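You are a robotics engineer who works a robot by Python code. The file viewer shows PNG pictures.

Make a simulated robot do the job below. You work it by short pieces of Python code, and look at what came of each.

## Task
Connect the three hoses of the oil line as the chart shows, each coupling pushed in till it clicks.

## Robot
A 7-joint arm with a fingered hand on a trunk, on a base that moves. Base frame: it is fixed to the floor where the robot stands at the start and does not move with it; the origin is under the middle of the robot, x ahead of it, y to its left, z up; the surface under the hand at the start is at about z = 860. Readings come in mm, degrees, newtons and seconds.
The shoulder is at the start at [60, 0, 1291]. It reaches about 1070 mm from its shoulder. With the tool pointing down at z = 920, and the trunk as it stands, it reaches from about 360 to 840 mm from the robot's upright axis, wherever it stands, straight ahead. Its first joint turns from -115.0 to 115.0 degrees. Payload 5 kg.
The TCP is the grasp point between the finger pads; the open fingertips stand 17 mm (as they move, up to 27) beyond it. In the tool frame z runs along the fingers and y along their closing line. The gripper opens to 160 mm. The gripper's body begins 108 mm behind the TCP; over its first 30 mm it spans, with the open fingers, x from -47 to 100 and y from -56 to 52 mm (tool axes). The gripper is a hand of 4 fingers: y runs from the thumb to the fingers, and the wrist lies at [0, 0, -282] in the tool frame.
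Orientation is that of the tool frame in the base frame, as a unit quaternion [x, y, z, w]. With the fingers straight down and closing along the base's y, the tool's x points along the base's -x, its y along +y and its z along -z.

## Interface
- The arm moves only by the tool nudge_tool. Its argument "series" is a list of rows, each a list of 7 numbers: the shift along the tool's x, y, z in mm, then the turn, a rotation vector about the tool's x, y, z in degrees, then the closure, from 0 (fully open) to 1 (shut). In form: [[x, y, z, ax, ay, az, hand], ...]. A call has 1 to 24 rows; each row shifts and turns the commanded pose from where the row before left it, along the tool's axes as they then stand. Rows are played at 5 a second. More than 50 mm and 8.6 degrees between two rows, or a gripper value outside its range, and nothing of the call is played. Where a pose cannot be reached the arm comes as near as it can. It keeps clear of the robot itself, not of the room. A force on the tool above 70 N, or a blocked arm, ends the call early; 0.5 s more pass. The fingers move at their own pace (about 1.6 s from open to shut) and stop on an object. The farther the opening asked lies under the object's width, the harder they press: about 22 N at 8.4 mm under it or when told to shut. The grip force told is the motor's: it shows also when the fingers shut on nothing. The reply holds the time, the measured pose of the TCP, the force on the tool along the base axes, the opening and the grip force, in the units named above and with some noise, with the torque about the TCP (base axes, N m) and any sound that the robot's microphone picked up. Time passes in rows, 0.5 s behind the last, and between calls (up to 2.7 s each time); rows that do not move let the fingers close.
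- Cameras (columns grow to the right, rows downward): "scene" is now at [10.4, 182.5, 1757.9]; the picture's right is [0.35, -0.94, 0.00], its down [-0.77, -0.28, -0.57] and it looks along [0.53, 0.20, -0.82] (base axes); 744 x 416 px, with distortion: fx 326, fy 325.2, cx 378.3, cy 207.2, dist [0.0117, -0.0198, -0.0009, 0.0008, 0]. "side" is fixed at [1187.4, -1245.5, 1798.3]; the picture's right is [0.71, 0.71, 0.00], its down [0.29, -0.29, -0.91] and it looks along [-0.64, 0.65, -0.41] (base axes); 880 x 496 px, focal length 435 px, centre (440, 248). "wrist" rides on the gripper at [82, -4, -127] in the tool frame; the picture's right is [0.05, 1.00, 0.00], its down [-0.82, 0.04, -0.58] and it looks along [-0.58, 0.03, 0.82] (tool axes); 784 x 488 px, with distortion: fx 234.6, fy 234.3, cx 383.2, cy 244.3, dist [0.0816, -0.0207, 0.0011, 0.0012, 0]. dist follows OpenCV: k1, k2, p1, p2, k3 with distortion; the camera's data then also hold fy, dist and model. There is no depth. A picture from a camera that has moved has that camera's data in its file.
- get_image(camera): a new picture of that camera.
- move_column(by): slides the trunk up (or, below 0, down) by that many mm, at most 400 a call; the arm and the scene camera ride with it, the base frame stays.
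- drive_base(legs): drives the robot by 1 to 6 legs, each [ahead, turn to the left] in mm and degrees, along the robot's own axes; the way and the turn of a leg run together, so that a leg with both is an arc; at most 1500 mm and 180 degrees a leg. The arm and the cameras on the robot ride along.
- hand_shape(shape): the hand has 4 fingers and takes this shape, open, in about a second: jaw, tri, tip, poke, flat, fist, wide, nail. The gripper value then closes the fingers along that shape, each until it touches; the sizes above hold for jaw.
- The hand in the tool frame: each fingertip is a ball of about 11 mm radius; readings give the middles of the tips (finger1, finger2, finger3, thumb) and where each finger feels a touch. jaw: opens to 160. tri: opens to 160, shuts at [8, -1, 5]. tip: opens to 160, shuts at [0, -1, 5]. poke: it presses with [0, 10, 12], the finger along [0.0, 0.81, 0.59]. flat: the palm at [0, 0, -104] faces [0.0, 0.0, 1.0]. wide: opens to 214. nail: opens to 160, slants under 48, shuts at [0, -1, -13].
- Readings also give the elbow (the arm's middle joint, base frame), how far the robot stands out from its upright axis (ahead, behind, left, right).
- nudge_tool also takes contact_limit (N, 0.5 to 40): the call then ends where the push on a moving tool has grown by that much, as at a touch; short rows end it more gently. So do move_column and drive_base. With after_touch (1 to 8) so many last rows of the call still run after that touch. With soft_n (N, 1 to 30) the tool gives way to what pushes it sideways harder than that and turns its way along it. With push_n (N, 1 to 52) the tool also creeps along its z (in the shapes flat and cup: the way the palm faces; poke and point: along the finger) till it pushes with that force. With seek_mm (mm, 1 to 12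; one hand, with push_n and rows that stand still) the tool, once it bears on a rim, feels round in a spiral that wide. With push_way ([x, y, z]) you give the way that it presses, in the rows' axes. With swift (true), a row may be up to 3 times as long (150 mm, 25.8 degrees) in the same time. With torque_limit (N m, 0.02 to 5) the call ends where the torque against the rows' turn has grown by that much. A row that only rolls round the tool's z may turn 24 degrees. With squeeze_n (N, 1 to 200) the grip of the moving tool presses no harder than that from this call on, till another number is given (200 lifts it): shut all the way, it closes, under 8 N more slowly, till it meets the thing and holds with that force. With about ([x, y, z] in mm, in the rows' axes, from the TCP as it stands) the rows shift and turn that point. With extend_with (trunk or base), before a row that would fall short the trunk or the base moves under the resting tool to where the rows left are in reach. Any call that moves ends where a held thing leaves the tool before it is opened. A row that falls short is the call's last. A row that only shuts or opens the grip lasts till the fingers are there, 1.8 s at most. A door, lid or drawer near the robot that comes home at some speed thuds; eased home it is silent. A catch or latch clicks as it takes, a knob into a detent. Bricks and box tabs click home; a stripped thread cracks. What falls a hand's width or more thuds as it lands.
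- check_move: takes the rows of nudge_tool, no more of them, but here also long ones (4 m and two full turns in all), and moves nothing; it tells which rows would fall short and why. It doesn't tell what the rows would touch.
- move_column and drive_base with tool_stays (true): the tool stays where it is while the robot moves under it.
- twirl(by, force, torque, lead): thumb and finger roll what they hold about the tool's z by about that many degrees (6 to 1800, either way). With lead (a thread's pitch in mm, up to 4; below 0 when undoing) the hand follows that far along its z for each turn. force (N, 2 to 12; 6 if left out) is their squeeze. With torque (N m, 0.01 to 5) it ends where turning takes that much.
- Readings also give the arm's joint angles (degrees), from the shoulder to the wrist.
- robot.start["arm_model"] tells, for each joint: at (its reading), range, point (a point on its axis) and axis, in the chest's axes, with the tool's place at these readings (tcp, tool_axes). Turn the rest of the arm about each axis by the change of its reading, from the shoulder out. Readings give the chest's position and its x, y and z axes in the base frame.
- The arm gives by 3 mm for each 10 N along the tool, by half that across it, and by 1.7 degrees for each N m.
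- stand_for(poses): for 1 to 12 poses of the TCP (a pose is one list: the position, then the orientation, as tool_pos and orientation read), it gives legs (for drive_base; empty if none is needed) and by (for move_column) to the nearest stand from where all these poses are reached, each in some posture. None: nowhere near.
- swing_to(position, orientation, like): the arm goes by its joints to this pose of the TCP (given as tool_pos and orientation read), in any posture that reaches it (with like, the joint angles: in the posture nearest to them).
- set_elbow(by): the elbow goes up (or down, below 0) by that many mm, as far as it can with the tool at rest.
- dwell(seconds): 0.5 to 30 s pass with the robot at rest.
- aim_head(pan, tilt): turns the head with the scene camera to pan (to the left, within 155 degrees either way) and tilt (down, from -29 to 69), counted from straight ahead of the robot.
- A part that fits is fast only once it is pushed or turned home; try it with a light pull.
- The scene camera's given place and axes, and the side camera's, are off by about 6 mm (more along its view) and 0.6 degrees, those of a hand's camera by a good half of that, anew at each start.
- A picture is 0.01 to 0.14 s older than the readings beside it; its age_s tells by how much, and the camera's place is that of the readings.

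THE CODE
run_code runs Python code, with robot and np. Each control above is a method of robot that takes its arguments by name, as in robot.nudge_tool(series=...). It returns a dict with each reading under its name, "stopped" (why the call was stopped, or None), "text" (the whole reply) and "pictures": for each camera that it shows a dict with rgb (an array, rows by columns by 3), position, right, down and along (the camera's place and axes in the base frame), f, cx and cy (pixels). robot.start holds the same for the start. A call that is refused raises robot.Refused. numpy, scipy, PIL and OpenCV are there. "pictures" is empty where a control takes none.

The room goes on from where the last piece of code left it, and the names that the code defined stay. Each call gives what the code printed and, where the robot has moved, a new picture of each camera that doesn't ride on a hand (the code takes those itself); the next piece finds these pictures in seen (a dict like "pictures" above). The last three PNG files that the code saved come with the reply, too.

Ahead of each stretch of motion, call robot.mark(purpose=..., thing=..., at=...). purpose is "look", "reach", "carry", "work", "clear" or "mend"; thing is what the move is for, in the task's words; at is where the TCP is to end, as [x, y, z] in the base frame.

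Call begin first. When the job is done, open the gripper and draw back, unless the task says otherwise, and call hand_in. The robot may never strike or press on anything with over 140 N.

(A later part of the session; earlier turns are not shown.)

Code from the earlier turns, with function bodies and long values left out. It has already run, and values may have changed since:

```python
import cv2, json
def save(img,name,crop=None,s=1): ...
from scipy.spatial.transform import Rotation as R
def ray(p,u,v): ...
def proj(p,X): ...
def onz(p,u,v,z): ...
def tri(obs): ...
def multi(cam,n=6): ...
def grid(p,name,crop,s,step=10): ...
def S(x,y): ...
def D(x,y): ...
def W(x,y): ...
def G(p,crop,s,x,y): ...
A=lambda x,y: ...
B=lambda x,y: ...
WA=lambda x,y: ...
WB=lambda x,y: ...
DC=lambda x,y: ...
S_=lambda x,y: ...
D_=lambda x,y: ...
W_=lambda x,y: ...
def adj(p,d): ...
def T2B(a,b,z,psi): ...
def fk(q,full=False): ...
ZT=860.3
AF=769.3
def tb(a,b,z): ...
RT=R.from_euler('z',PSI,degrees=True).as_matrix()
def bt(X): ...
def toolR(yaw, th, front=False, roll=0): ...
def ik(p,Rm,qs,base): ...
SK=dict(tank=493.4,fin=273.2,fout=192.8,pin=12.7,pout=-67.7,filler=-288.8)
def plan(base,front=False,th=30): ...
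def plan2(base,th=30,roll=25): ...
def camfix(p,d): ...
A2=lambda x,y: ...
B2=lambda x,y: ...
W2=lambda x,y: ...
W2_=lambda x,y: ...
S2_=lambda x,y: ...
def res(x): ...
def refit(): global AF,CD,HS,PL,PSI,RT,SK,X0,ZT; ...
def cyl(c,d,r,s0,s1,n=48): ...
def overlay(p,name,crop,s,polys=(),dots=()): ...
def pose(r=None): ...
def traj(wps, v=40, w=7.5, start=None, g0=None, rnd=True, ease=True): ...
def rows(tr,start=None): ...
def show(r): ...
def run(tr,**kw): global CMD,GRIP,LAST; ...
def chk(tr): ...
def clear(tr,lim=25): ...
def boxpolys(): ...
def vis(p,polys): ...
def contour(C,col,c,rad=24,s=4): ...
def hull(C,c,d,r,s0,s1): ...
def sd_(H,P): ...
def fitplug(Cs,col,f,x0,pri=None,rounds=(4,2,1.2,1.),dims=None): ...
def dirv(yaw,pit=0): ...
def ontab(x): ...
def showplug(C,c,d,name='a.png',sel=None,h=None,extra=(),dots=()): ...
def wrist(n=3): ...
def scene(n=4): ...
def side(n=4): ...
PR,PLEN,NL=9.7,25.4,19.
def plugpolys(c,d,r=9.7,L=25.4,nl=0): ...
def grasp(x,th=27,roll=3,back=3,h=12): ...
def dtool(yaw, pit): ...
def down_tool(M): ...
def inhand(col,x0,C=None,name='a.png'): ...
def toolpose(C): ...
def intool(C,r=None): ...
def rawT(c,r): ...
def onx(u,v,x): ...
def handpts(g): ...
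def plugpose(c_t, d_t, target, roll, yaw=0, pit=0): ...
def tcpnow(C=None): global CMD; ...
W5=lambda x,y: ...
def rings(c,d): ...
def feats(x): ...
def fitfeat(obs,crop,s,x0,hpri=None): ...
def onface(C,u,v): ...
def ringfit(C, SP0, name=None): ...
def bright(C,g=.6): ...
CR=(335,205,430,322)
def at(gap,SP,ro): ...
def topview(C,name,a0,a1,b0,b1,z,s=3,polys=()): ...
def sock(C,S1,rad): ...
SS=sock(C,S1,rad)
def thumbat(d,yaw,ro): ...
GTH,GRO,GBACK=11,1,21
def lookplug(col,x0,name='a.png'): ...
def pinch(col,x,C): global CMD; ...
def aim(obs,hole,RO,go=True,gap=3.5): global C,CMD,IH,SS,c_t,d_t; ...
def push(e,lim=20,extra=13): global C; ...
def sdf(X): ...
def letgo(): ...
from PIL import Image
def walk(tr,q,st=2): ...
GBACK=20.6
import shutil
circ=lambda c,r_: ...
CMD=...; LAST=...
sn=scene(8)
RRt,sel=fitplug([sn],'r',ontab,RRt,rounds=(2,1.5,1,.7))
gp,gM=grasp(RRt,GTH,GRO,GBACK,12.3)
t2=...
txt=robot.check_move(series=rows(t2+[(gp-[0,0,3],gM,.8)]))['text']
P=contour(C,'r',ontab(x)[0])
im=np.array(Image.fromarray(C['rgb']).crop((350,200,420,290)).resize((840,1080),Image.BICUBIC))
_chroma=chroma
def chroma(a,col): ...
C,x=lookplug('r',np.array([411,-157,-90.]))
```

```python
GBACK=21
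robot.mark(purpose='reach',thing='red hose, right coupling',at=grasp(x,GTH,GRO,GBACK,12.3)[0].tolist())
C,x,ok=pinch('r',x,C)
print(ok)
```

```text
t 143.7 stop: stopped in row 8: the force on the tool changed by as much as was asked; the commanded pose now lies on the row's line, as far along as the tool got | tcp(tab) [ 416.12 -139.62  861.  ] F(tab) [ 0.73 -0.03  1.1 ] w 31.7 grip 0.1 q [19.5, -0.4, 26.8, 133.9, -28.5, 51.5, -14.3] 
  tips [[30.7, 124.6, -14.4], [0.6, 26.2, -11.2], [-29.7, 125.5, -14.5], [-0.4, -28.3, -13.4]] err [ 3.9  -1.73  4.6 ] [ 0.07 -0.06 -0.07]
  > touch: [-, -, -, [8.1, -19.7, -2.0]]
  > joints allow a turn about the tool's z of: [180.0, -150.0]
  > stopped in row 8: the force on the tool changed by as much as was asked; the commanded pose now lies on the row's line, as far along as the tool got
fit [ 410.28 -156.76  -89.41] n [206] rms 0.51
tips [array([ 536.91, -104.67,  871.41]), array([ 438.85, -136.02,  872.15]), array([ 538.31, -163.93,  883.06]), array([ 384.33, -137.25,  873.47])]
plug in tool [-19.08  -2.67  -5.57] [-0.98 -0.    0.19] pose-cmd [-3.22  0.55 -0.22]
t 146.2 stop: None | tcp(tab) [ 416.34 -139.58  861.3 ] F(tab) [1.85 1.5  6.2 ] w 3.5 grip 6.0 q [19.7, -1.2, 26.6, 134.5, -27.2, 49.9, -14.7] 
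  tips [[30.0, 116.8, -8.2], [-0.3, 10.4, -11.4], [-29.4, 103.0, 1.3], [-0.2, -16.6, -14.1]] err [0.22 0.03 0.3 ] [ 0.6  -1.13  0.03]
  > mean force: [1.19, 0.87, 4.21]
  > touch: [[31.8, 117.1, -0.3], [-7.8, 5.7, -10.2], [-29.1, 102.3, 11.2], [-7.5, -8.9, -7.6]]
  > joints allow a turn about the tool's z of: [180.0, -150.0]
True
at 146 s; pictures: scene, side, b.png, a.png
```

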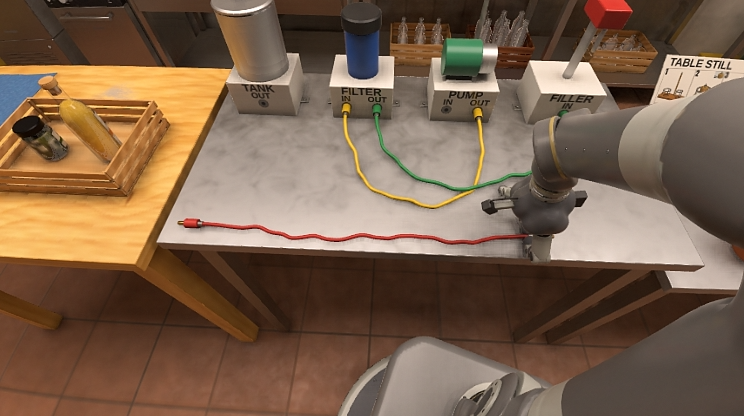

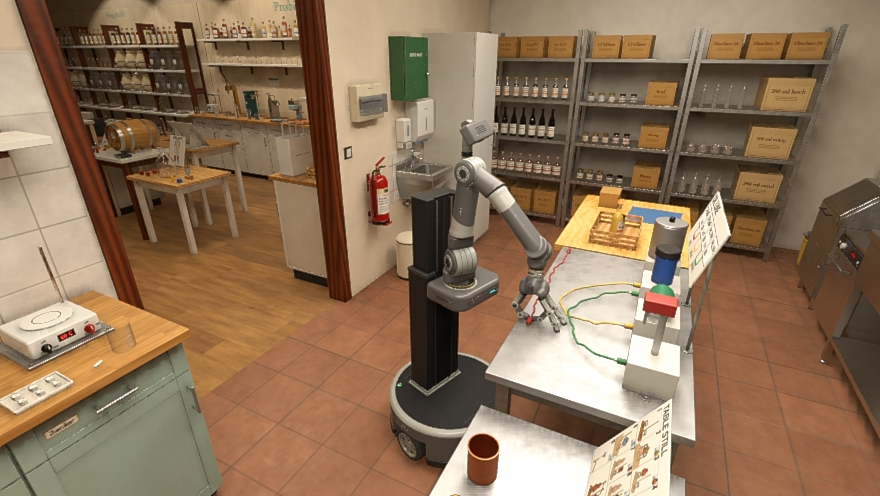

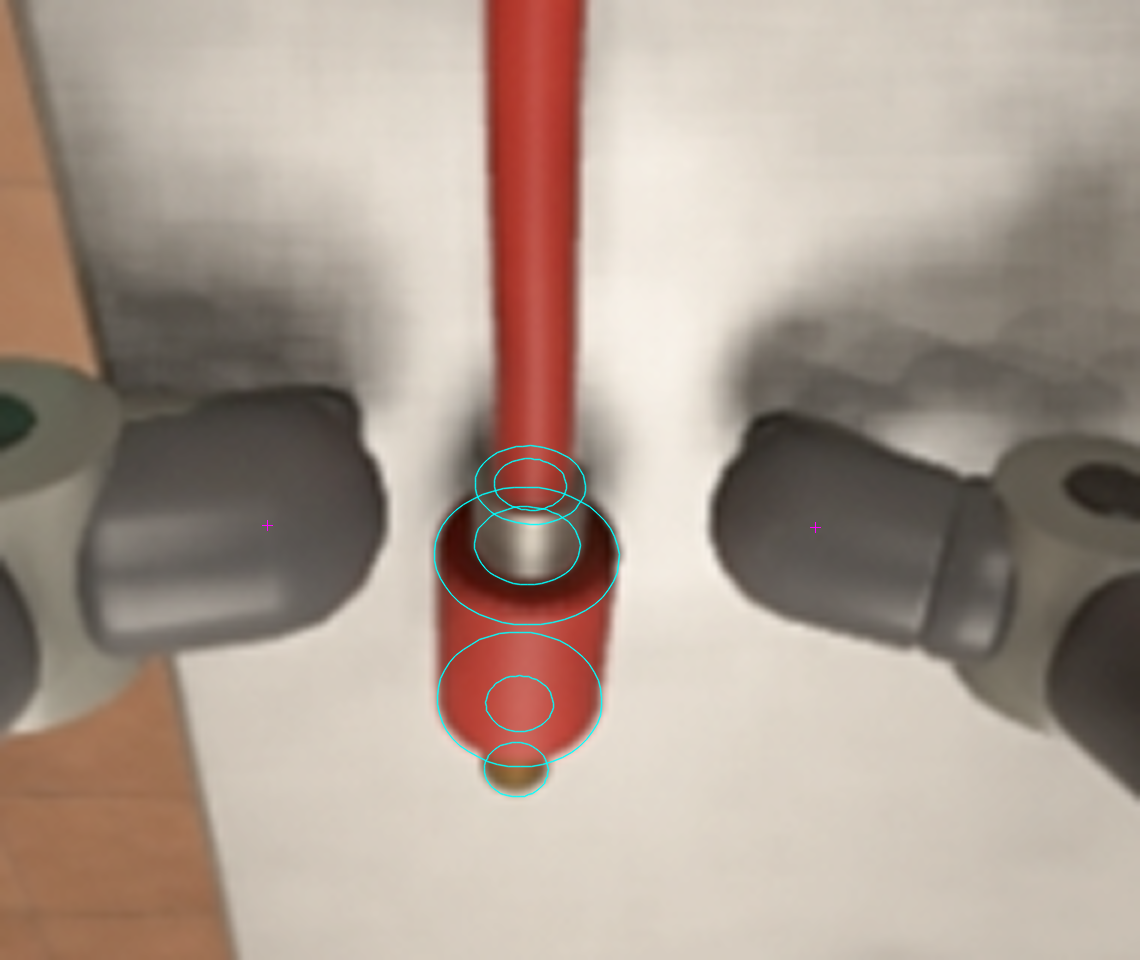

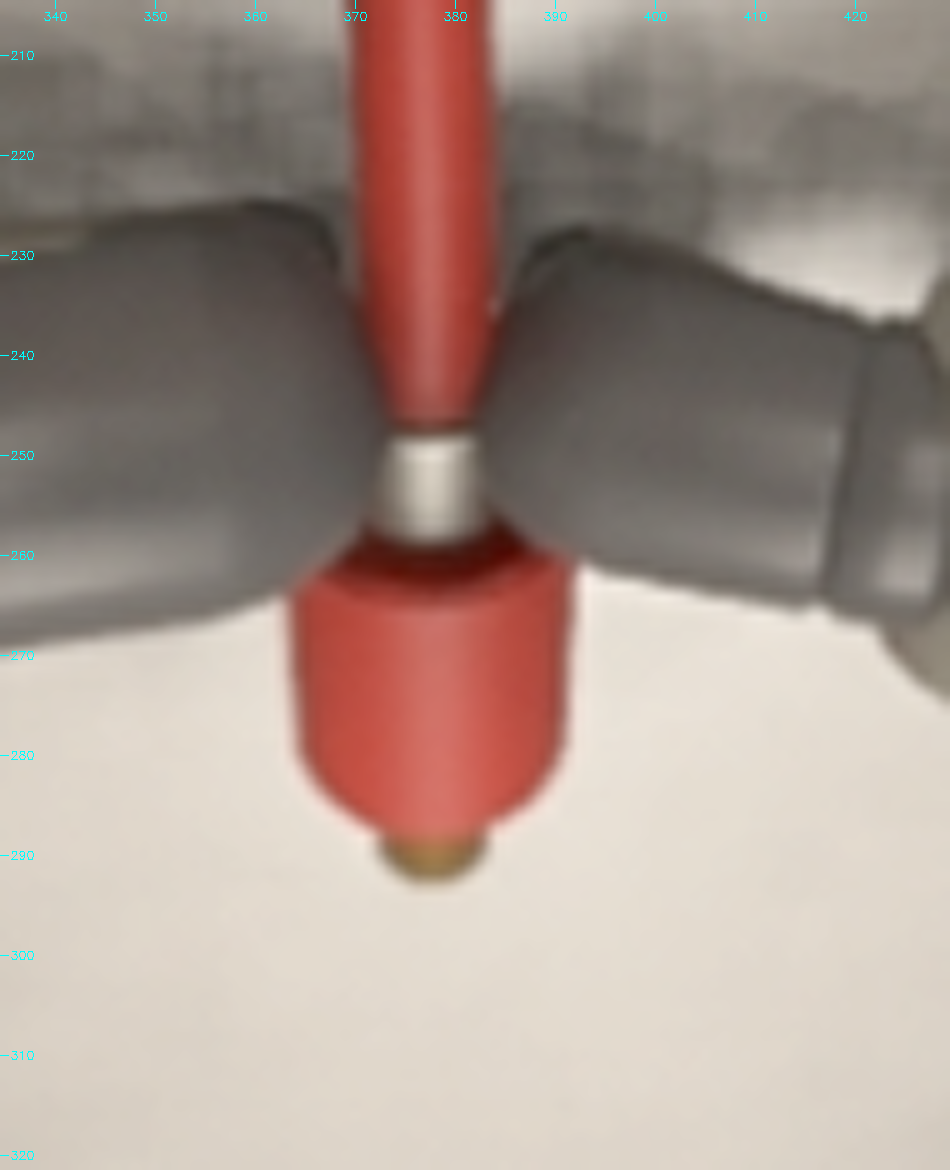

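```python
IH=np.array([-22.5,-1.8,-3.2,2,11]);c_t,d_t=IH[:3],dtool(*IH[3:])
p0,M0=CMD[0]-[0,0,2.5],CMD[1]
yaw=x[2];SP=np.array([AF+1,SK['pin'],ZT+HS+1])
for ro in (0,4,8,12,16): print(ro,end=' ');clear([at(-17,SP,ro)+(1,)],30)
RO=8
t1=traj([(p0+tb(0,4,26),R.from_rotvec(dirv(yaw)*np.radians(5)).as_matrix()@M0)],v=9,start=(p0,M0))
t2=traj([plugpose(c_t,d_t,tb(450,-140,ZT+115),8,-78),plugpose(c_t,d_t,tb(565,-90,ZT+150),8,-48),plugpose(c_t,d_t,tb(660,-15,ZT+90),8,-12),plugpose(c_t,d_t,tb(696,SP[1],SP[2]+2),RO,0),at(16,SP,RO)],v=26,w=6.5,start=t1[-1][:2])
print(len(t1),len(t2));clear(t2,60)
chk(t1+t2)
q=walk(t1+t2+[at(-30,SP,RO)],np.array(LAST['joint angles']))
```

```text
0 {'table': (9.6, 0, [30.0, 94.0, 6.0]), 'pumpbox': (12.6, 0, [-30.0, 57.0, -70.0]), 'plug pout': (23.2, 0, [0.0, -49.0, -34.0])}
4 {'table': (16.5, 0, [30.0, 94.0, 6.0]), 'pumpbox': (11.5, 0, [-30.0, 57.0, -70.0]), 'plug pout': (19.8, 0, [0.0, -49.0, -34.0])}
8 {'table': (23.4, 0, [30.0, 94.0, 6.0]), 'pumpbox': (9.7, 0, [-30.0, 65.0, -59.0]), 'plug pout': (16.2, 0, [0.0, -55.0, -43.0])}
12 {'pumpbox': (8.1, 0, [-30.0, 65.0, -59.0]), 'plug pout': (12.1, 0, [0.0, -55.0, -43.0])}
16 {'table': (28.6, 0, [0.0, -21.0, -15.0]), 'pumpbox': (6.9, 0, [-30.0, 69.0, -49.0]), 'plug pout': (8.1, 0, [0.0, -55.0, -43.0])}
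4 19
{'table': (23.4, 18, [30.0, 94.0, 6.0]), 'filterbox': (45.0, 18, [-30.0, 94.0, 6.0]), 'pumpbox': (36.1, 18, [-30.0, 65.0, -59.0]), 'plug pout': (27.7, 18, [0.0, -49.0, -34.0])}
23 rows: every row is in reach
fingertips at the last pose, as now bent (base frame): [[598.0, 331.0, 901.0], [655.0, 236.0, 895.0], [660.0, 334.0, 900.0], [662.0, 210.0, 893.0]]
[ 11.  -4.  17. 136. -25.  49. -16.] 0.0 wrist [ 392.  -85. 1148.]
[  5.  -7.  12. 137. -24.  48. -16.] 0.0 wrist [ 380.  -83. 1160.]
[  1.  -9.   8. 133. -24.  54. -23.] 0.0 wrist [ 389.  -79. 1193.]
[ -3. -10.   5. 127. -25.  61. -30.] 0.0 wrist [ 403.  -73. 1236.]
[ -7.  -7.   4. 121. -24.  63. -41.] 0.0 wrist [ 433.  -66. 1255.]
[-10.  -2.   3. 114. -22.  65. -54.] 0.0 wrist [ 469.  -59. 1270.]
[-11.   3.   3. 109. -19.  64. -66.] 0.0 wrist [ 502.  -52. 1268.]
[-12.   8.   3. 106. -15.  62. -77.] 0.0 wrist [ 532.  -44. 1247.]
[-13.  13.   4. 102. -12.  61. -89.] 0.0 wrist [ 564.  -36. 1227.]
[ -14.   19.    4.   98.  -10.   59. -100.] 0.0 wrist [ 597.  -28. 1197.]
[ -14.   26.    4.   93.   -9.   59. -107.] 0.0 wrist [ 632.  -24. 1170.]
[ -16.   34.    3.   80.  -10.   65. -108.] 0.0 wrist [ 692.  -23. 1167.]
at 146 s; pictures: scene, side
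```

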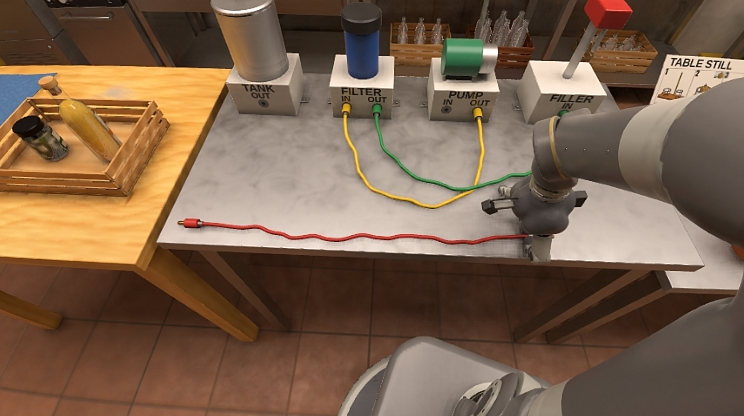

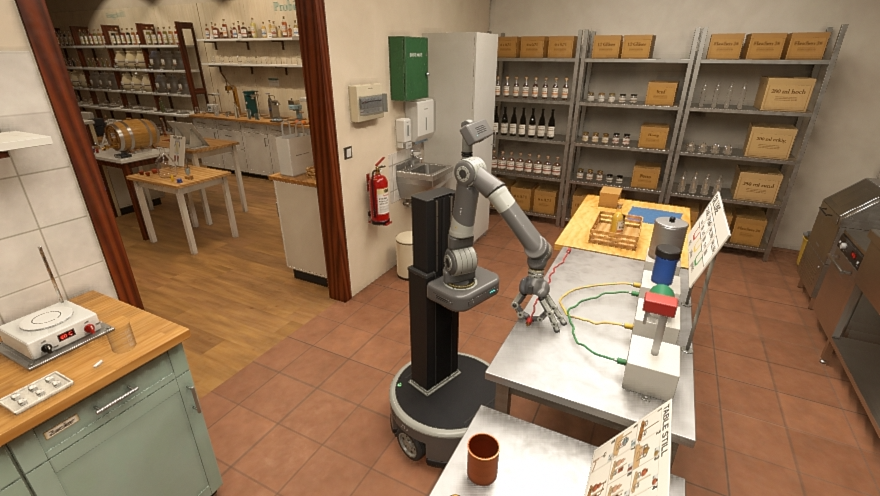

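```python
CMD=(p0,M0)
robot.mark(purpose='carry',thing='red hose coupling to PUMP IN',at=t2[-1][0].tolist())
r=run(t1)
held=r['grip_force']>1.5 and r['width']>1.2
print(held)
if held:
    r=run(t2,squeeze_n=14)
C=wrist(3);grid(bright(C,.65),'a.png',CR,10,10)
Image.fromarray(np.clip(C['rgb'],0,255).astype(np.uint8)).save('w.png')
```

```text
t 147.5 stop: None | tcp(tab) [ 414.45 -135.71  883.4 ] F(tab) [-0.88 -0.77  0.1 ] w 2.8 grip 2.6 q [19.4, -6.8, 25.3, 136.0, -22.4, 49.2, -18.6] 
  tips [[30.3, 109.7, -3.1], [0.6, 10.2, -11.0], [-29.8, 107.4, -2.3], [-0.2, -16.6, -14.1]] err [-1.9  -0.13 -1.4 ] [-0.55  1.28  0.04]
  > touch: [-, [-7.6, 6.1, -9.2], -, [-9.1, -10.1, -9.0]]
  > joints allow a turn about the tool's z of: [210.0, -150.0]
True
t 151.8 stop: None | tcp(tab) [697.99  12.9  884.3 ] F(tab) [-0.82 -0.26 -0.5 ] w 0.1 grip 6.0 q [4.3, 32.1, 31.0, 89.2, -28.5, 62.2, -94.5] 
  tips [[30.1, 94.5, 5.6], [-0.5, 9.1, -10.4], [-30.6, 95.6, 3.8], [-0.5, -16.9, -12.9]] err [-1.38 -0.66 -8.16] [-0.88  1.58  0.12]
  > touch: [-, [-8.7, 6.9, -8.8], -, [-9.2, -9.3, -7.0]]
  > joints allow a turn about the tool's z of: [360.0, -90.0]
at 152 s; pictures: scene, side, a.png, w.png
```

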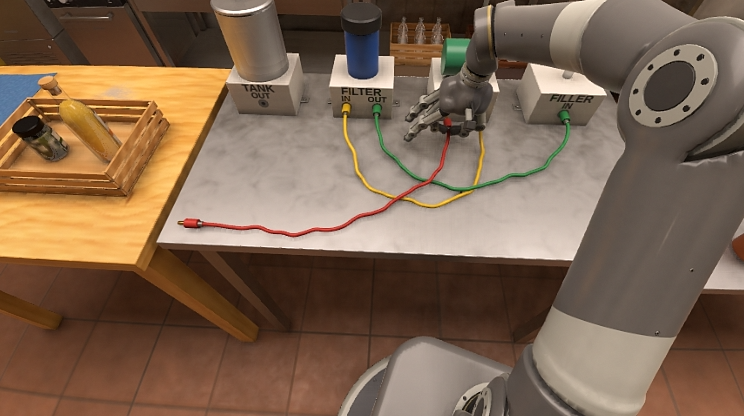

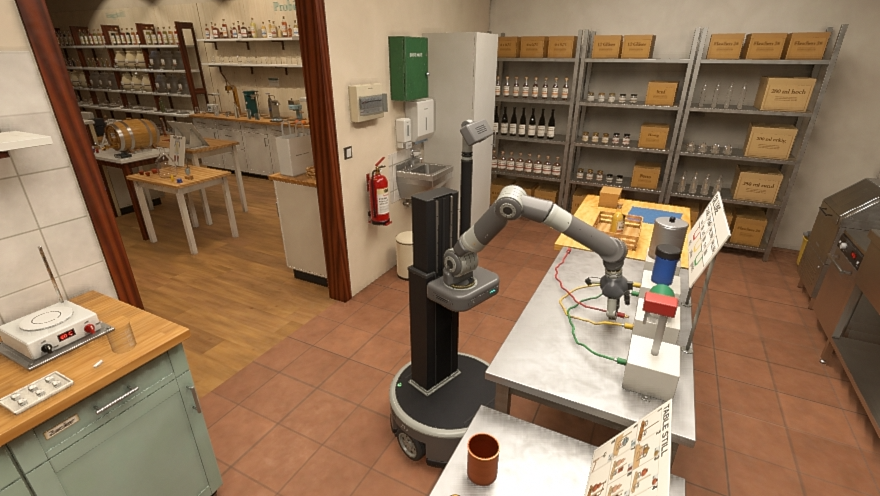

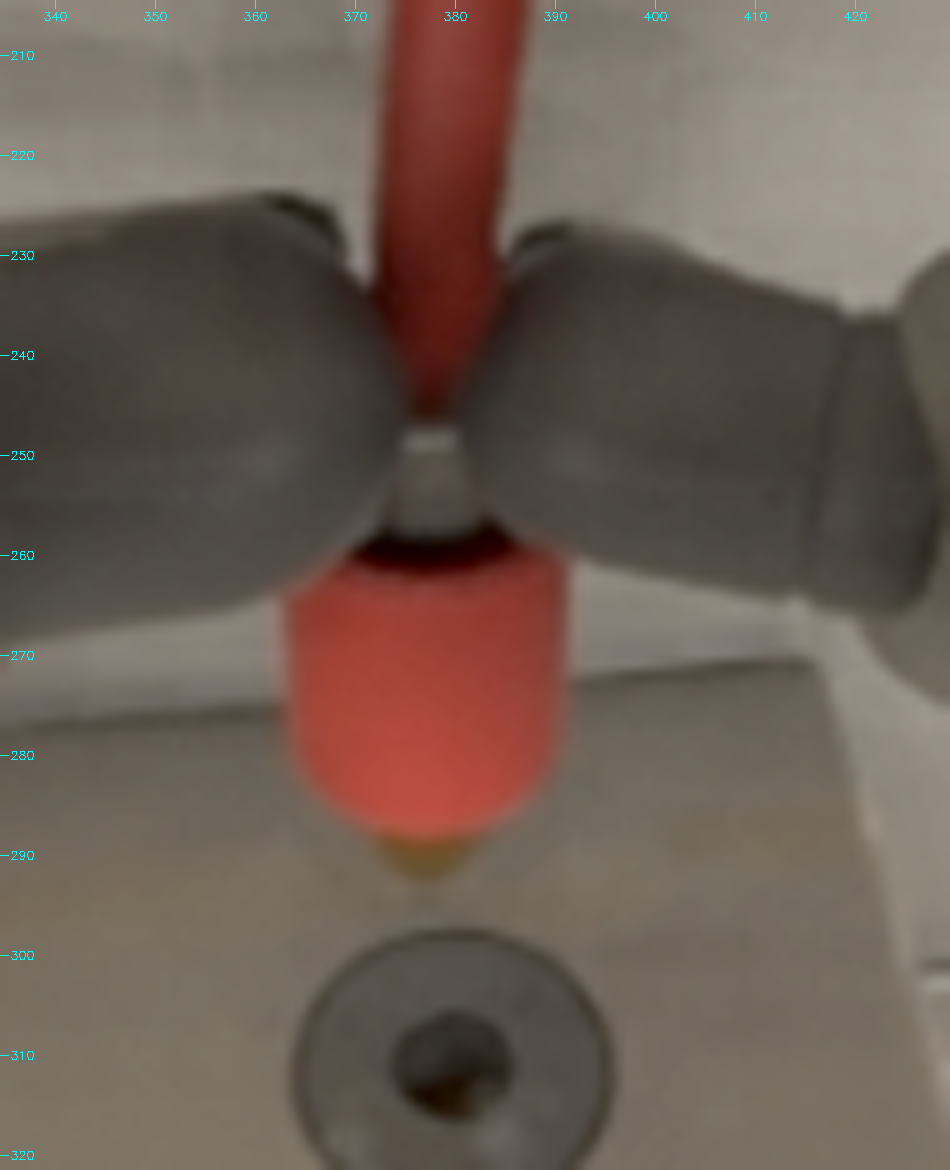

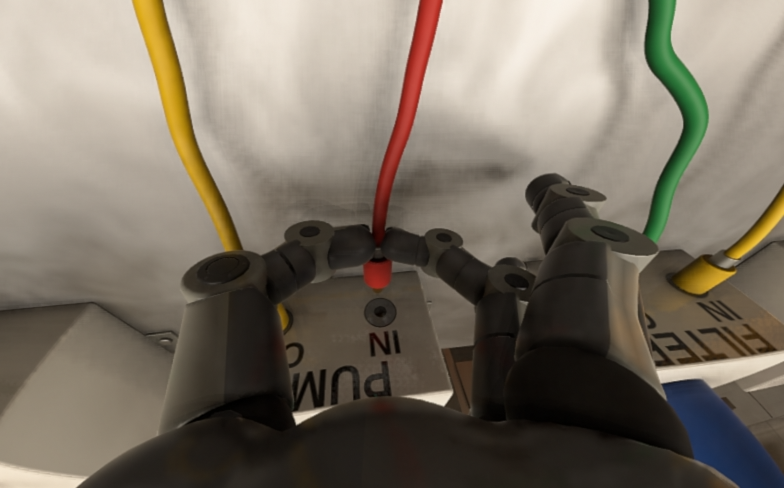

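```python
obs=dict(v1=424,v2=536,v3=580,v4=836,v5=885,bl=290,br=561,nu=427,rr=574)
aim(obs,(452,1066),RO,go=False)
p,M=toolpose(C)
overlay(bright(C,.6),'a.png',(335,205,430,335),9,rings(p+M@c_t,M@d_t)+[cyl(tb(*SS),RT[:,0],rr,0,0)[0] for rr in(13,4.7)])
print(bt(p),bt(pose(LAST)[0]))
```

```text
in hand [-22.71  -2.33  -2.57   1.96  10.64] ahead of pinch 23.5, below 4.8 nipple [-49.23  -1.41   2.41] res [-1.1  0.4  0.9 -0.2 -0.   0.5 -0.3 -0.1 -0.   0. ]
ring [  9.83 898.7   13.01] inliers 60
socket [765.57   9.75 899.38] nipple [746.29   8.66 890.23] [ 1.    0.   -0.02]
{}
[697.41  12.55 885.11] [697.99  12.9  884.3 ]
at 152 s; pictures: a.png
```

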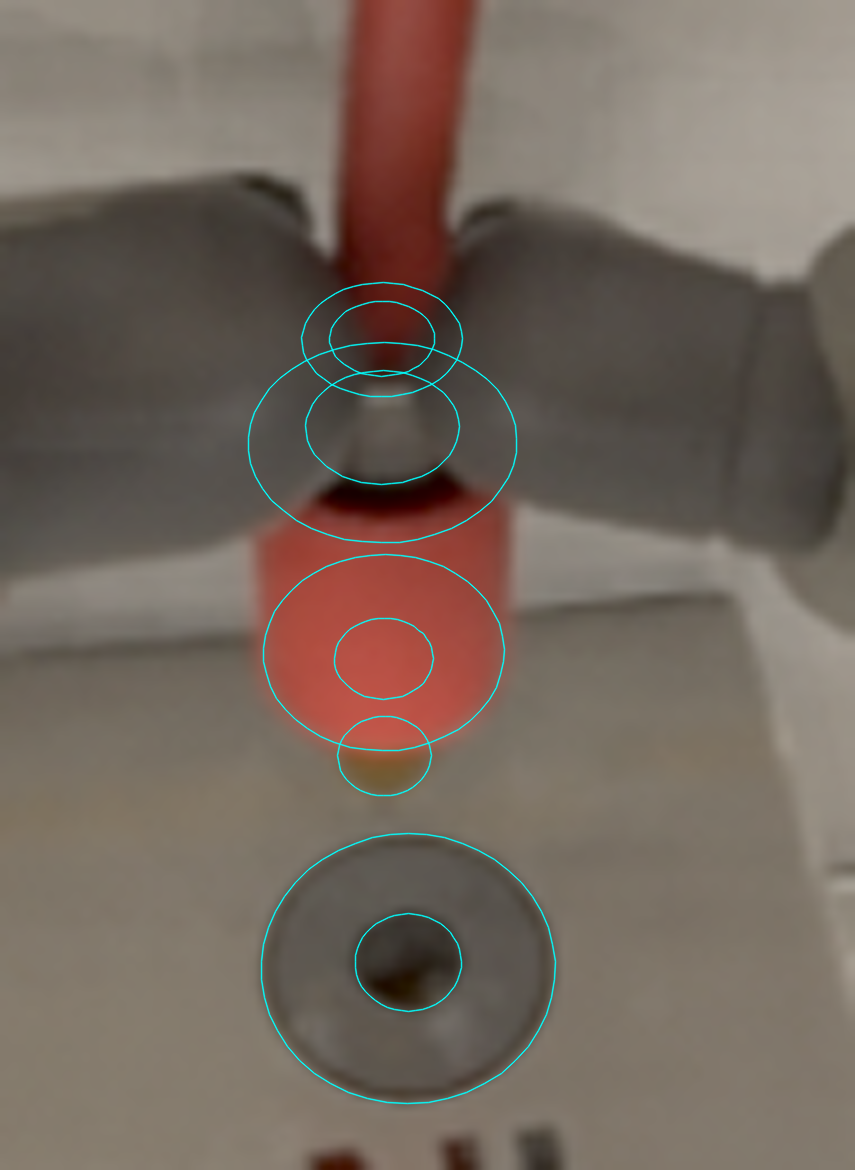

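```python
RO=7
robot.mark(purpose='carry',thing='red hose coupling to PUMP IN',at=at(3.5,SS,RO)[0].tolist())
e=aim(obs,(452,1066),RO)
shutil.copy('a.png','b.png')
if np.hypot(e[1],e[2])<1.7:
    robot.mark(purpose='work',thing='red hose coupling into PUMP IN',at=at(-17,SS,RO)[0].tolist())
    r=push(e)
```

```text
in hand [-22.71  -2.33  -2.57   1.96  10.64] ahead of pinch 23.5, below 4.8 nipple [-49.23  -1.41   2.41] res [-1.1  0.4  0.9 -0.2 -0.   0.5 -0.3 -0.1 -0.   0. ]
ring [  9.83 898.7   13.01] inliers 60
socket [765.57   9.75 899.38] nipple [746.29   8.66 890.23] [ 1.    0.   -0.02]
{}
t 152.9 stop: None | tcp(tab) [708.82  15.48 891.6 ] F(tab) [ 0.1  -0.98 -0.2 ] w 0.1 grip 6.5 q [3.4, 32.2, 30.8, 87.9, -29.1, 61.8, -93.8] 
  tips [[30.1, 94.5, 5.6], [-0.5, 9.1, -10.4], [-30.6, 95.6, 3.8], [-0.5, -16.9, -12.9]] err [-0.5   1.85 -1.49] [ 0.15  0.04 -0.09]
  > touch: [-, [-9.0, 5.7, -9.3], -, [-9.2, -8.8, -6.9]]
  > joints allow a turn about the tool's z of: [360.0, -90.0]
ring [  8.75 898.88  12.99] inliers 46
socket-nipple [ 7.94 -1.21  0.91] [ 1. -0.  0.]
t 156.3 stop: stopped in row 14: the force on the tool changed by as much as was asked; the commanded pose now lies on the row's line, as far along as the tool got | tcp(tab) [731.8   12.43 892.3 ] F(tab) [-4.97  0.56 -0.1 ] w 0.1 grip 13.7 q [1.7, 35.8, 29.8, 82.1, -30.9, 65.0, -94.9] 
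  tips [[30.2, 94.9, 5.1], [-0.6, 8.2, -11.3], [-30.6, 95.6, 3.8], [0.0, -15.9, -13.5]] err [-11.46  -0.22  -1.51] [ 0.14  0.18 -0.32]
  > touch: [-, [-7.1, 6.5, -9.7], -, [-8.2, -8.9, -5.5]]
  > joints allow a turn about the tool's z of: [360.0, -90.0]
  > heard: snap
  > stopped in row 14: the force on the tool changed by as much as was asked; the commanded pose now lies on the row's line, as far along as the tool got
nipple [782.47   8.86 897.95] [0.04, -0.02, -0.06]
at 156 s; pictures: scene, side, b.png, a.png
```

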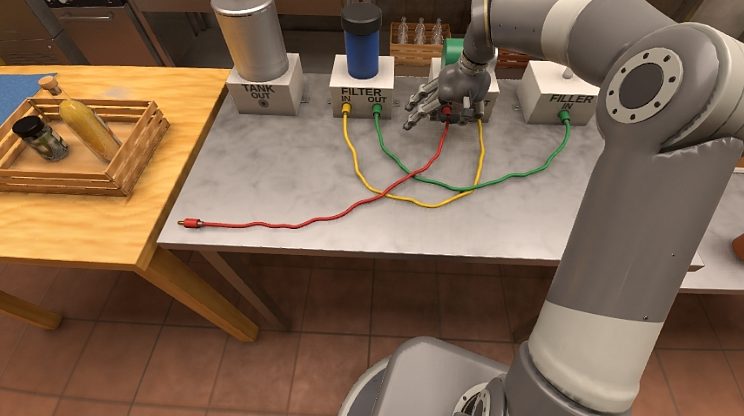

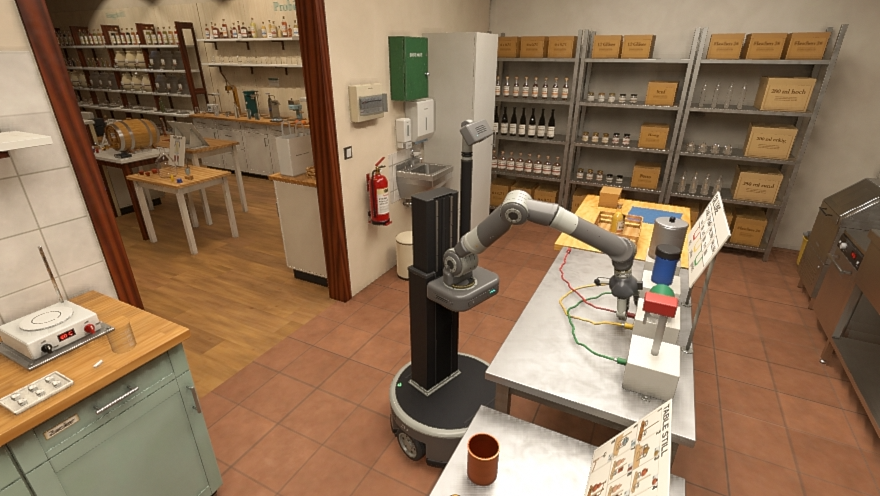

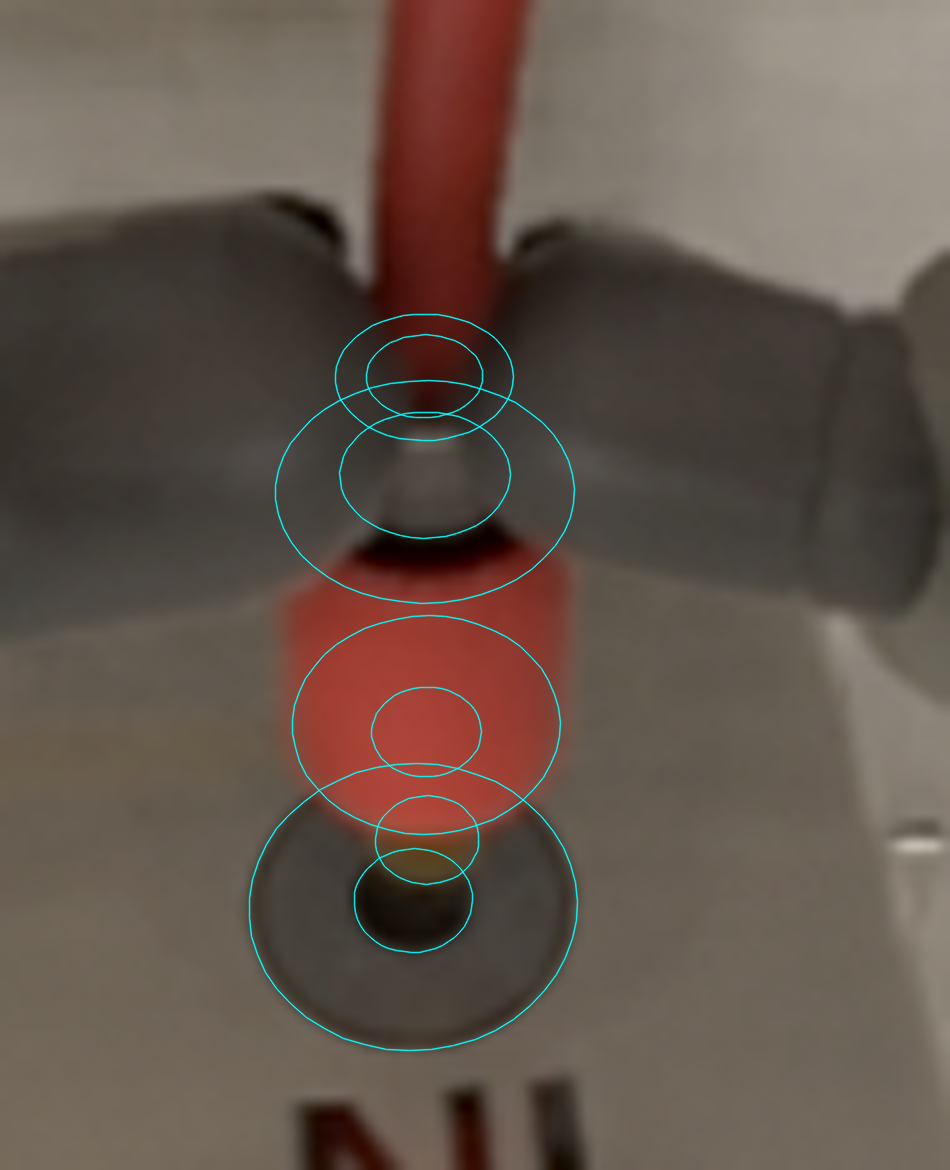

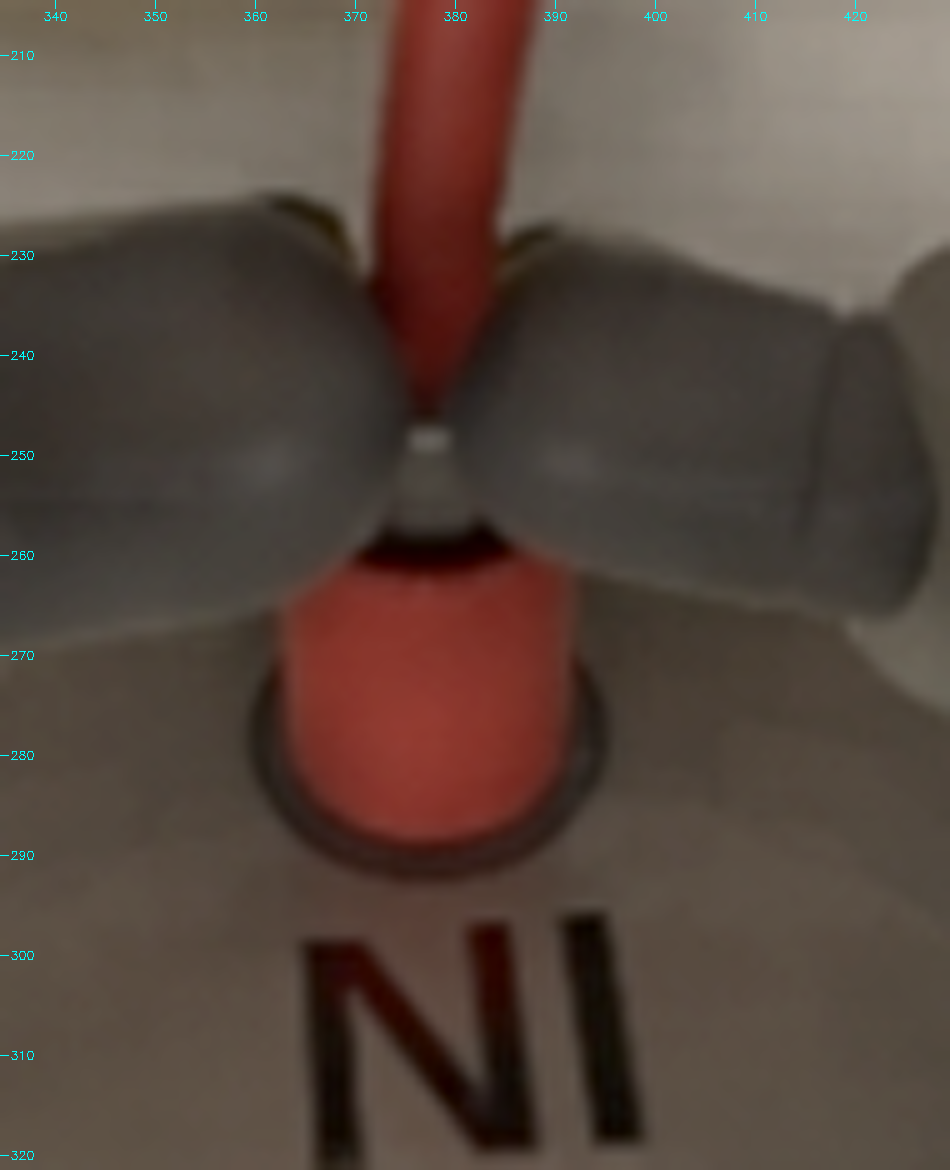

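```python
PLUGGED=['pout','fin','fout','filler','pin']
sn=scene(8)
g=bt(onz(sn,191,223,ZT+PR));RL,sel=fitplug([sn],'r',ontab,[g[0],g[1],90],rounds=(1.5,1,.7))
overlay(sn,'a.png',(165,205,225,240),14,rings(*ontab(RL)))
topview(sn,'b.png',300,820,-380,760,ZT+5,1.3)
xx=RL+[2,0,0]
gp,gM=grasp(xx,GTH,GRO,GBACK,12.3)
CMD=toolpose(C);t1=letgo()
t2=traj([(tb(680,25,ZT+105),toolR(4,GTH,roll=7),.86),(tb(550,290,ZT+135),toolR(48,GTH,roll=5),.8),(gp+tb(6,-14,62),toolR(xx[2],GTH,roll=2),.8),(gp+[0,0,19],gM,.8)],v=42,w=7.5,start=t1[-1][:2],g0=.9)
print(len(t1),len(t2));clear(t1,30);clear([(t1[0][0],t1[0][1],.8)],30);clear(t2,40);chk(t1+t2)
q=walk(t1+t2+[(gp,gM)],np.array(LAST['joint angles']))
SP=np.array([AF+3,SK['tank'],ZT+HS])
t3=traj([plugpose(c_t,d_t,tb(460,560,ZT+80),12,75),plugpose(c_t,d_t,tb(610,520,ZT+90),38,28),plugpose(c_t,d_t,tb(696,SP[1],SP[2]+2),51,0),at(-25,SP,51)],v=24,w=6.5,start=(gp,gM),g0=1)
print('tank');q=walk(t3,q)
for ro in (47,49,51,53,55): print(ro,end=' ');clear([at(-17,SP,ro)+(1,)],30)
```

```text
fit [409.37 563.28  88.23] n [79] rms 0.29
5 18
{'table': (21.6, 0, [30.0, 94.0, 6.0]), 'pumpbox': (8.4, 0, [-30.0, 65.0, -59.0]), 'plug pout': (15.9, 0, [0.0, -55.0, -43.0]), 'plug pin': (2.9, 0, [0.0, -22.0, -15.0])}
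{'table': (29.8, 0, [0.0, -29.0, -15.0]), 'filterbox': (6.7, 0, [-30.0, 125.0, -15.0]), 'pumpbox': (17.2, 0, [-30.0, 64.0, -76.0]), 'plug pout': (10.7, 0, [0.0, -56.0, -35.0]), 'plug pin': (10.5, 0, [0.0, -29.0, -15.0])}
{'table': (19.1, 17, [30.0, 125.0, -15.0])}
23 rows: every row is in reach
fingertips at the last pose, as now bent (base frame): [[138.0, 592.0, 869.0], [215.0, 642.0, 889.0], [122.0, 649.0, 881.0], [238.0, 648.0, 892.0]]
[  -4.   34.   21.   82.  -24.   64. -100.] 0.0 wrist [ 679.  -21. 1171.]
[  -8.   30.   14.   84.  -19.   66. -103.] 0.0 wrist [ 668.  -23. 1190.]
[ -11.   26.   10.   86.  -16.   67. -108.] 0.0 wrist [ 651.  -19. 1213.]
[ -15.   20.    9.   91.  -14.   70. -116.] 0.0 wrist [ 615.   20. 1244.]
[ -23.   17.    8.   93.  -13.   70. -121.] 0.0 wrist [ 587.   85. 1252.]
[ -31.   16.    8.   94.  -13.   72. -126.] 0.0 wrist [ 561.  153. 1261.]
[ -39.   16.    8.   93.  -14.   74. -131.] 0.0 wrist [ 536.  222. 1268.]
[ -47.   18.    8.   92.  -14.   72. -134.] 0.0 wrist [ 506.  290. 1253.]
[ -55.   21.    7.   90.  -14.   71. -137.] 0.0 wrist [ 476.  358. 1233.]
[ -63.   27.    7.   85.  -14.   70. -141.] 0.0 wrist [ 445.  428. 1212.]
[ -69.   32.    6.   82.  -14.   68. -143.] 0.0 wrist [ 419.  482. 1176.]
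[ -71.   35.    4.   83.  -11.   62. -142.] 0.0 wrist [ 413.  491. 1136.]
tank
[ -71.   35.    3.   81.  -10.   65. -142.] 0.0 wrist [ 424.  489. 1148.]
[ -69.   36.    1.   74.   -9.   76. -142.] 0.0 wrist [ 466.  481. 1184.]
[ -65.   37.    1.   69.   -5.   82. -139.] 0.0 wrist [ 508.  462. 1203.]
[ -61.   38.    0.   69.    2.   80. -134.] 0.0 wrist [ 546.  429. 1196.]
[ -57.   39.   -0.   69.    9.   78. -129.] 0.0 wrist [ 578.  397. 1187.]
[ -54.   40.   -1.   69.   16.   75. -123.] 0.0 wrist [ 604.  366. 1176.]
[ -51.   40.   -1.   71.   24.   70. -117.] 0.0 wrist [ 622.  336. 1159.]
[ -49.   40.   -0.   77.   37.   58. -114.] 0.0 wrist [ 624.  307. 1123.]
[ -46.   41.    1.   81.   51.   47. -114.] 0.0 wrist [ 624.  288. 1086.]
[ -45.   45.    0.   75.   52.   48. -112.] 0.0 wrist [ 655.  283. 1073.]
[ -45.   50.   -1.   65.   48.   52. -109.] 0.0 wrist [ 690.  283. 1072.]
47 {'table': (7.2, 0, [0.0, -44.0, -25.0]), 'tankbox': (-2.7, 0, [-30.0, 94.0, 6.0]), 'tank': (0.9, 0, [-30.0, 69.0, -49.0])}
49 {'table': (5.8, 0, [0.0, -44.0, -25.0]), 'tankbox': (-0.2, 0, [-30.0, 94.0, 6.0]), 'tank': (0.4, 0, [-30.0, 69.0, -49.0])}
51 {'table': (4.4, 0, [0.0, -44.0, -25.0]), 'tankbox': (2.1, 0, [-30.0, 94.0, 6.0]), 'tank': (0.1, 0, [-30.0, 69.0, -49.0])}
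53 {'table': (3.0, 0, [0.0, -44.0, -25.0]), 'tankbox': (4.4, 0, [-30.0, 94.0, 6.0]), 'tank': (-0.2, 0, [-30.0, 69.0, -49.0])}
55 {'table': (1.0, 0, [0.0, -66.0, -60.0]), 'tankbox': (6.6, 0, [-30.0, 94.0, 6.0]), 'tank': (-0.6, 0, [-30.0, 74.0, -40.0])}
at 156 s; pictures: scene, side, a.png, b.png
```

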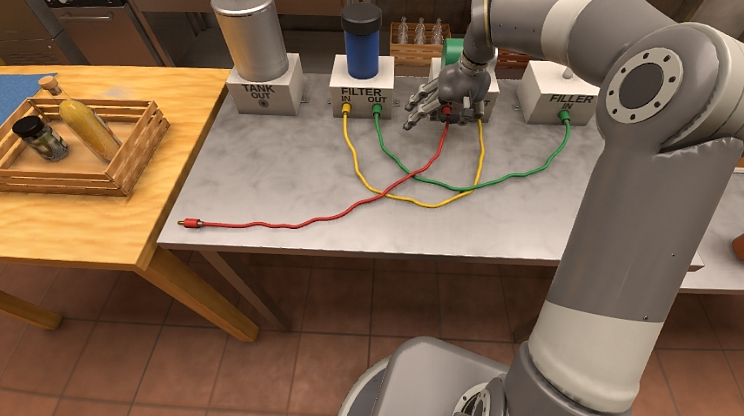

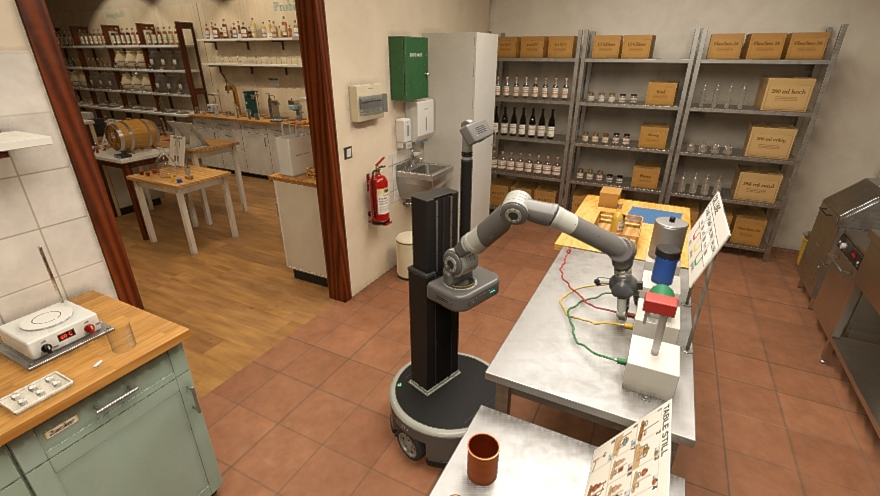

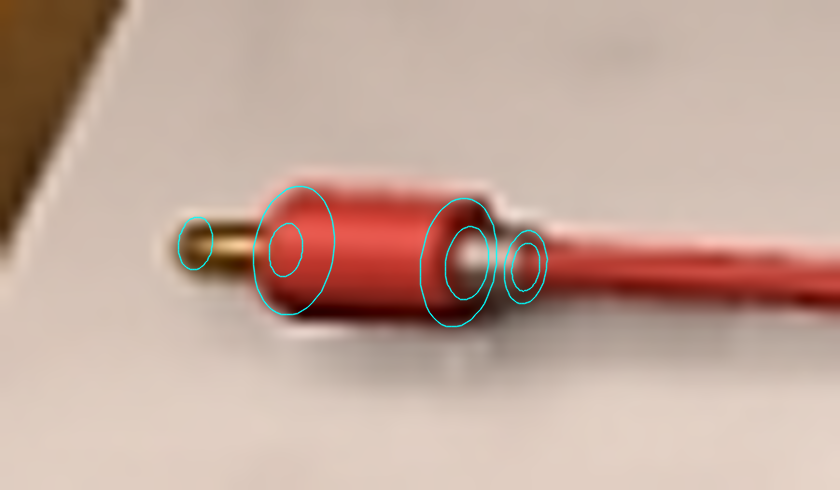

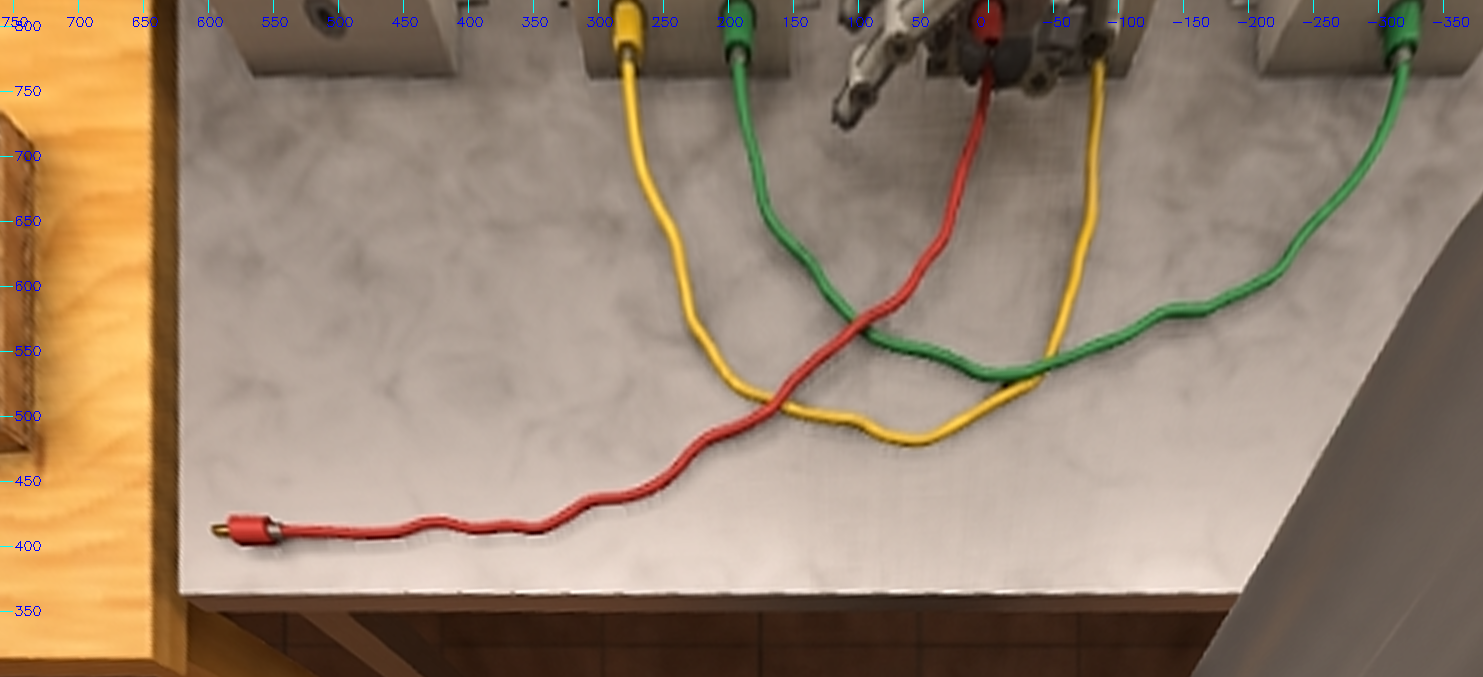

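```python
GTH=13
xx=np.array([411.5,563.3,89.5]);gp,gM=grasp(xx,GTH,GRO,GBACK,12.3)
t2=traj([(tb(680,25,ZT+105),toolR(4,GTH,roll=7),.86),(tb(550,290,ZT+135),toolR(48,GTH,roll=5),.8),(gp+tb(6,-14,62),toolR(xx[2],GTH,roll=2),.8),(gp+[0,0,19],gM,.8)],v=42,w=7.5,start=t1[-1][:2],g0=.9)
robot.mark(purpose='clear',thing='red hose coupling in PUMP IN',at=t1[-1][0].tolist())
r=run(t1)
if not r['stopped']:
    robot.mark(purpose='reach',thing='red hose, free coupling',at=gp.tolist())
    r=run(t2)
C,x=lookplug('r',xx)
Image.fromarray(C['rgb']).save('w.png')
```

```text
t 158.7 stop: None | tcp(tab) [717.59  10.11 919.5 ] F(tab) [ 0.38 -0.12 -0.3 ] w 16.9 grip 0.1 q [3.6, 31.7, 30.9, 84.4, -29.6, 66.2, -96.2] 
  tips [[29.5, 124.8, -15.7], [-0.5, 19.3, -12.2], [-29.8, 125.1, -14.6], [-0.4, -19.7, -13.8]] err [0.28 0.13 0.37] [ 0.2  -0.27 -0.05]
  > joints allow a turn about the tool's z of: [360.0, -90.0]
t 162.8 stop: None | tcp(tab) [409.2  546.34 878.1 ] F(tab) [0.38 0.19 0.  ] w 30.5 grip 0.1 q [-41.4, 42.3, 49.7, 83.8, -47.3, 66.8, -122.1] 
  tips [[29.5, 124.8, -15.7], [-0.3, 26.2, -12.2], [-29.8, 125.1, -14.6], [0.1, -27.4, -13.8]] err [-0.71  1.04 -0.4 ] [ 0.22 -0.07 -0.11]
  > joints allow a turn about the tool's z of: [340.0, -50.0]
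fit [414.35 561.73  89.37] n [191] rms 0.57
tips [array([286.85, 514.39, 888.96]), array([385.7 , 543.51, 890.76]), array([287.15, 572.42, 901.2 ]), array([439.31, 542.38, 891.42])]
plug in tool [-13.65  -2.63  11.9 ] [-0.97 -0.    0.22] pose-cmd [ 1.81  0.46 -0.09]
at 163 s; pictures: scene, side, a.png, w.png
```

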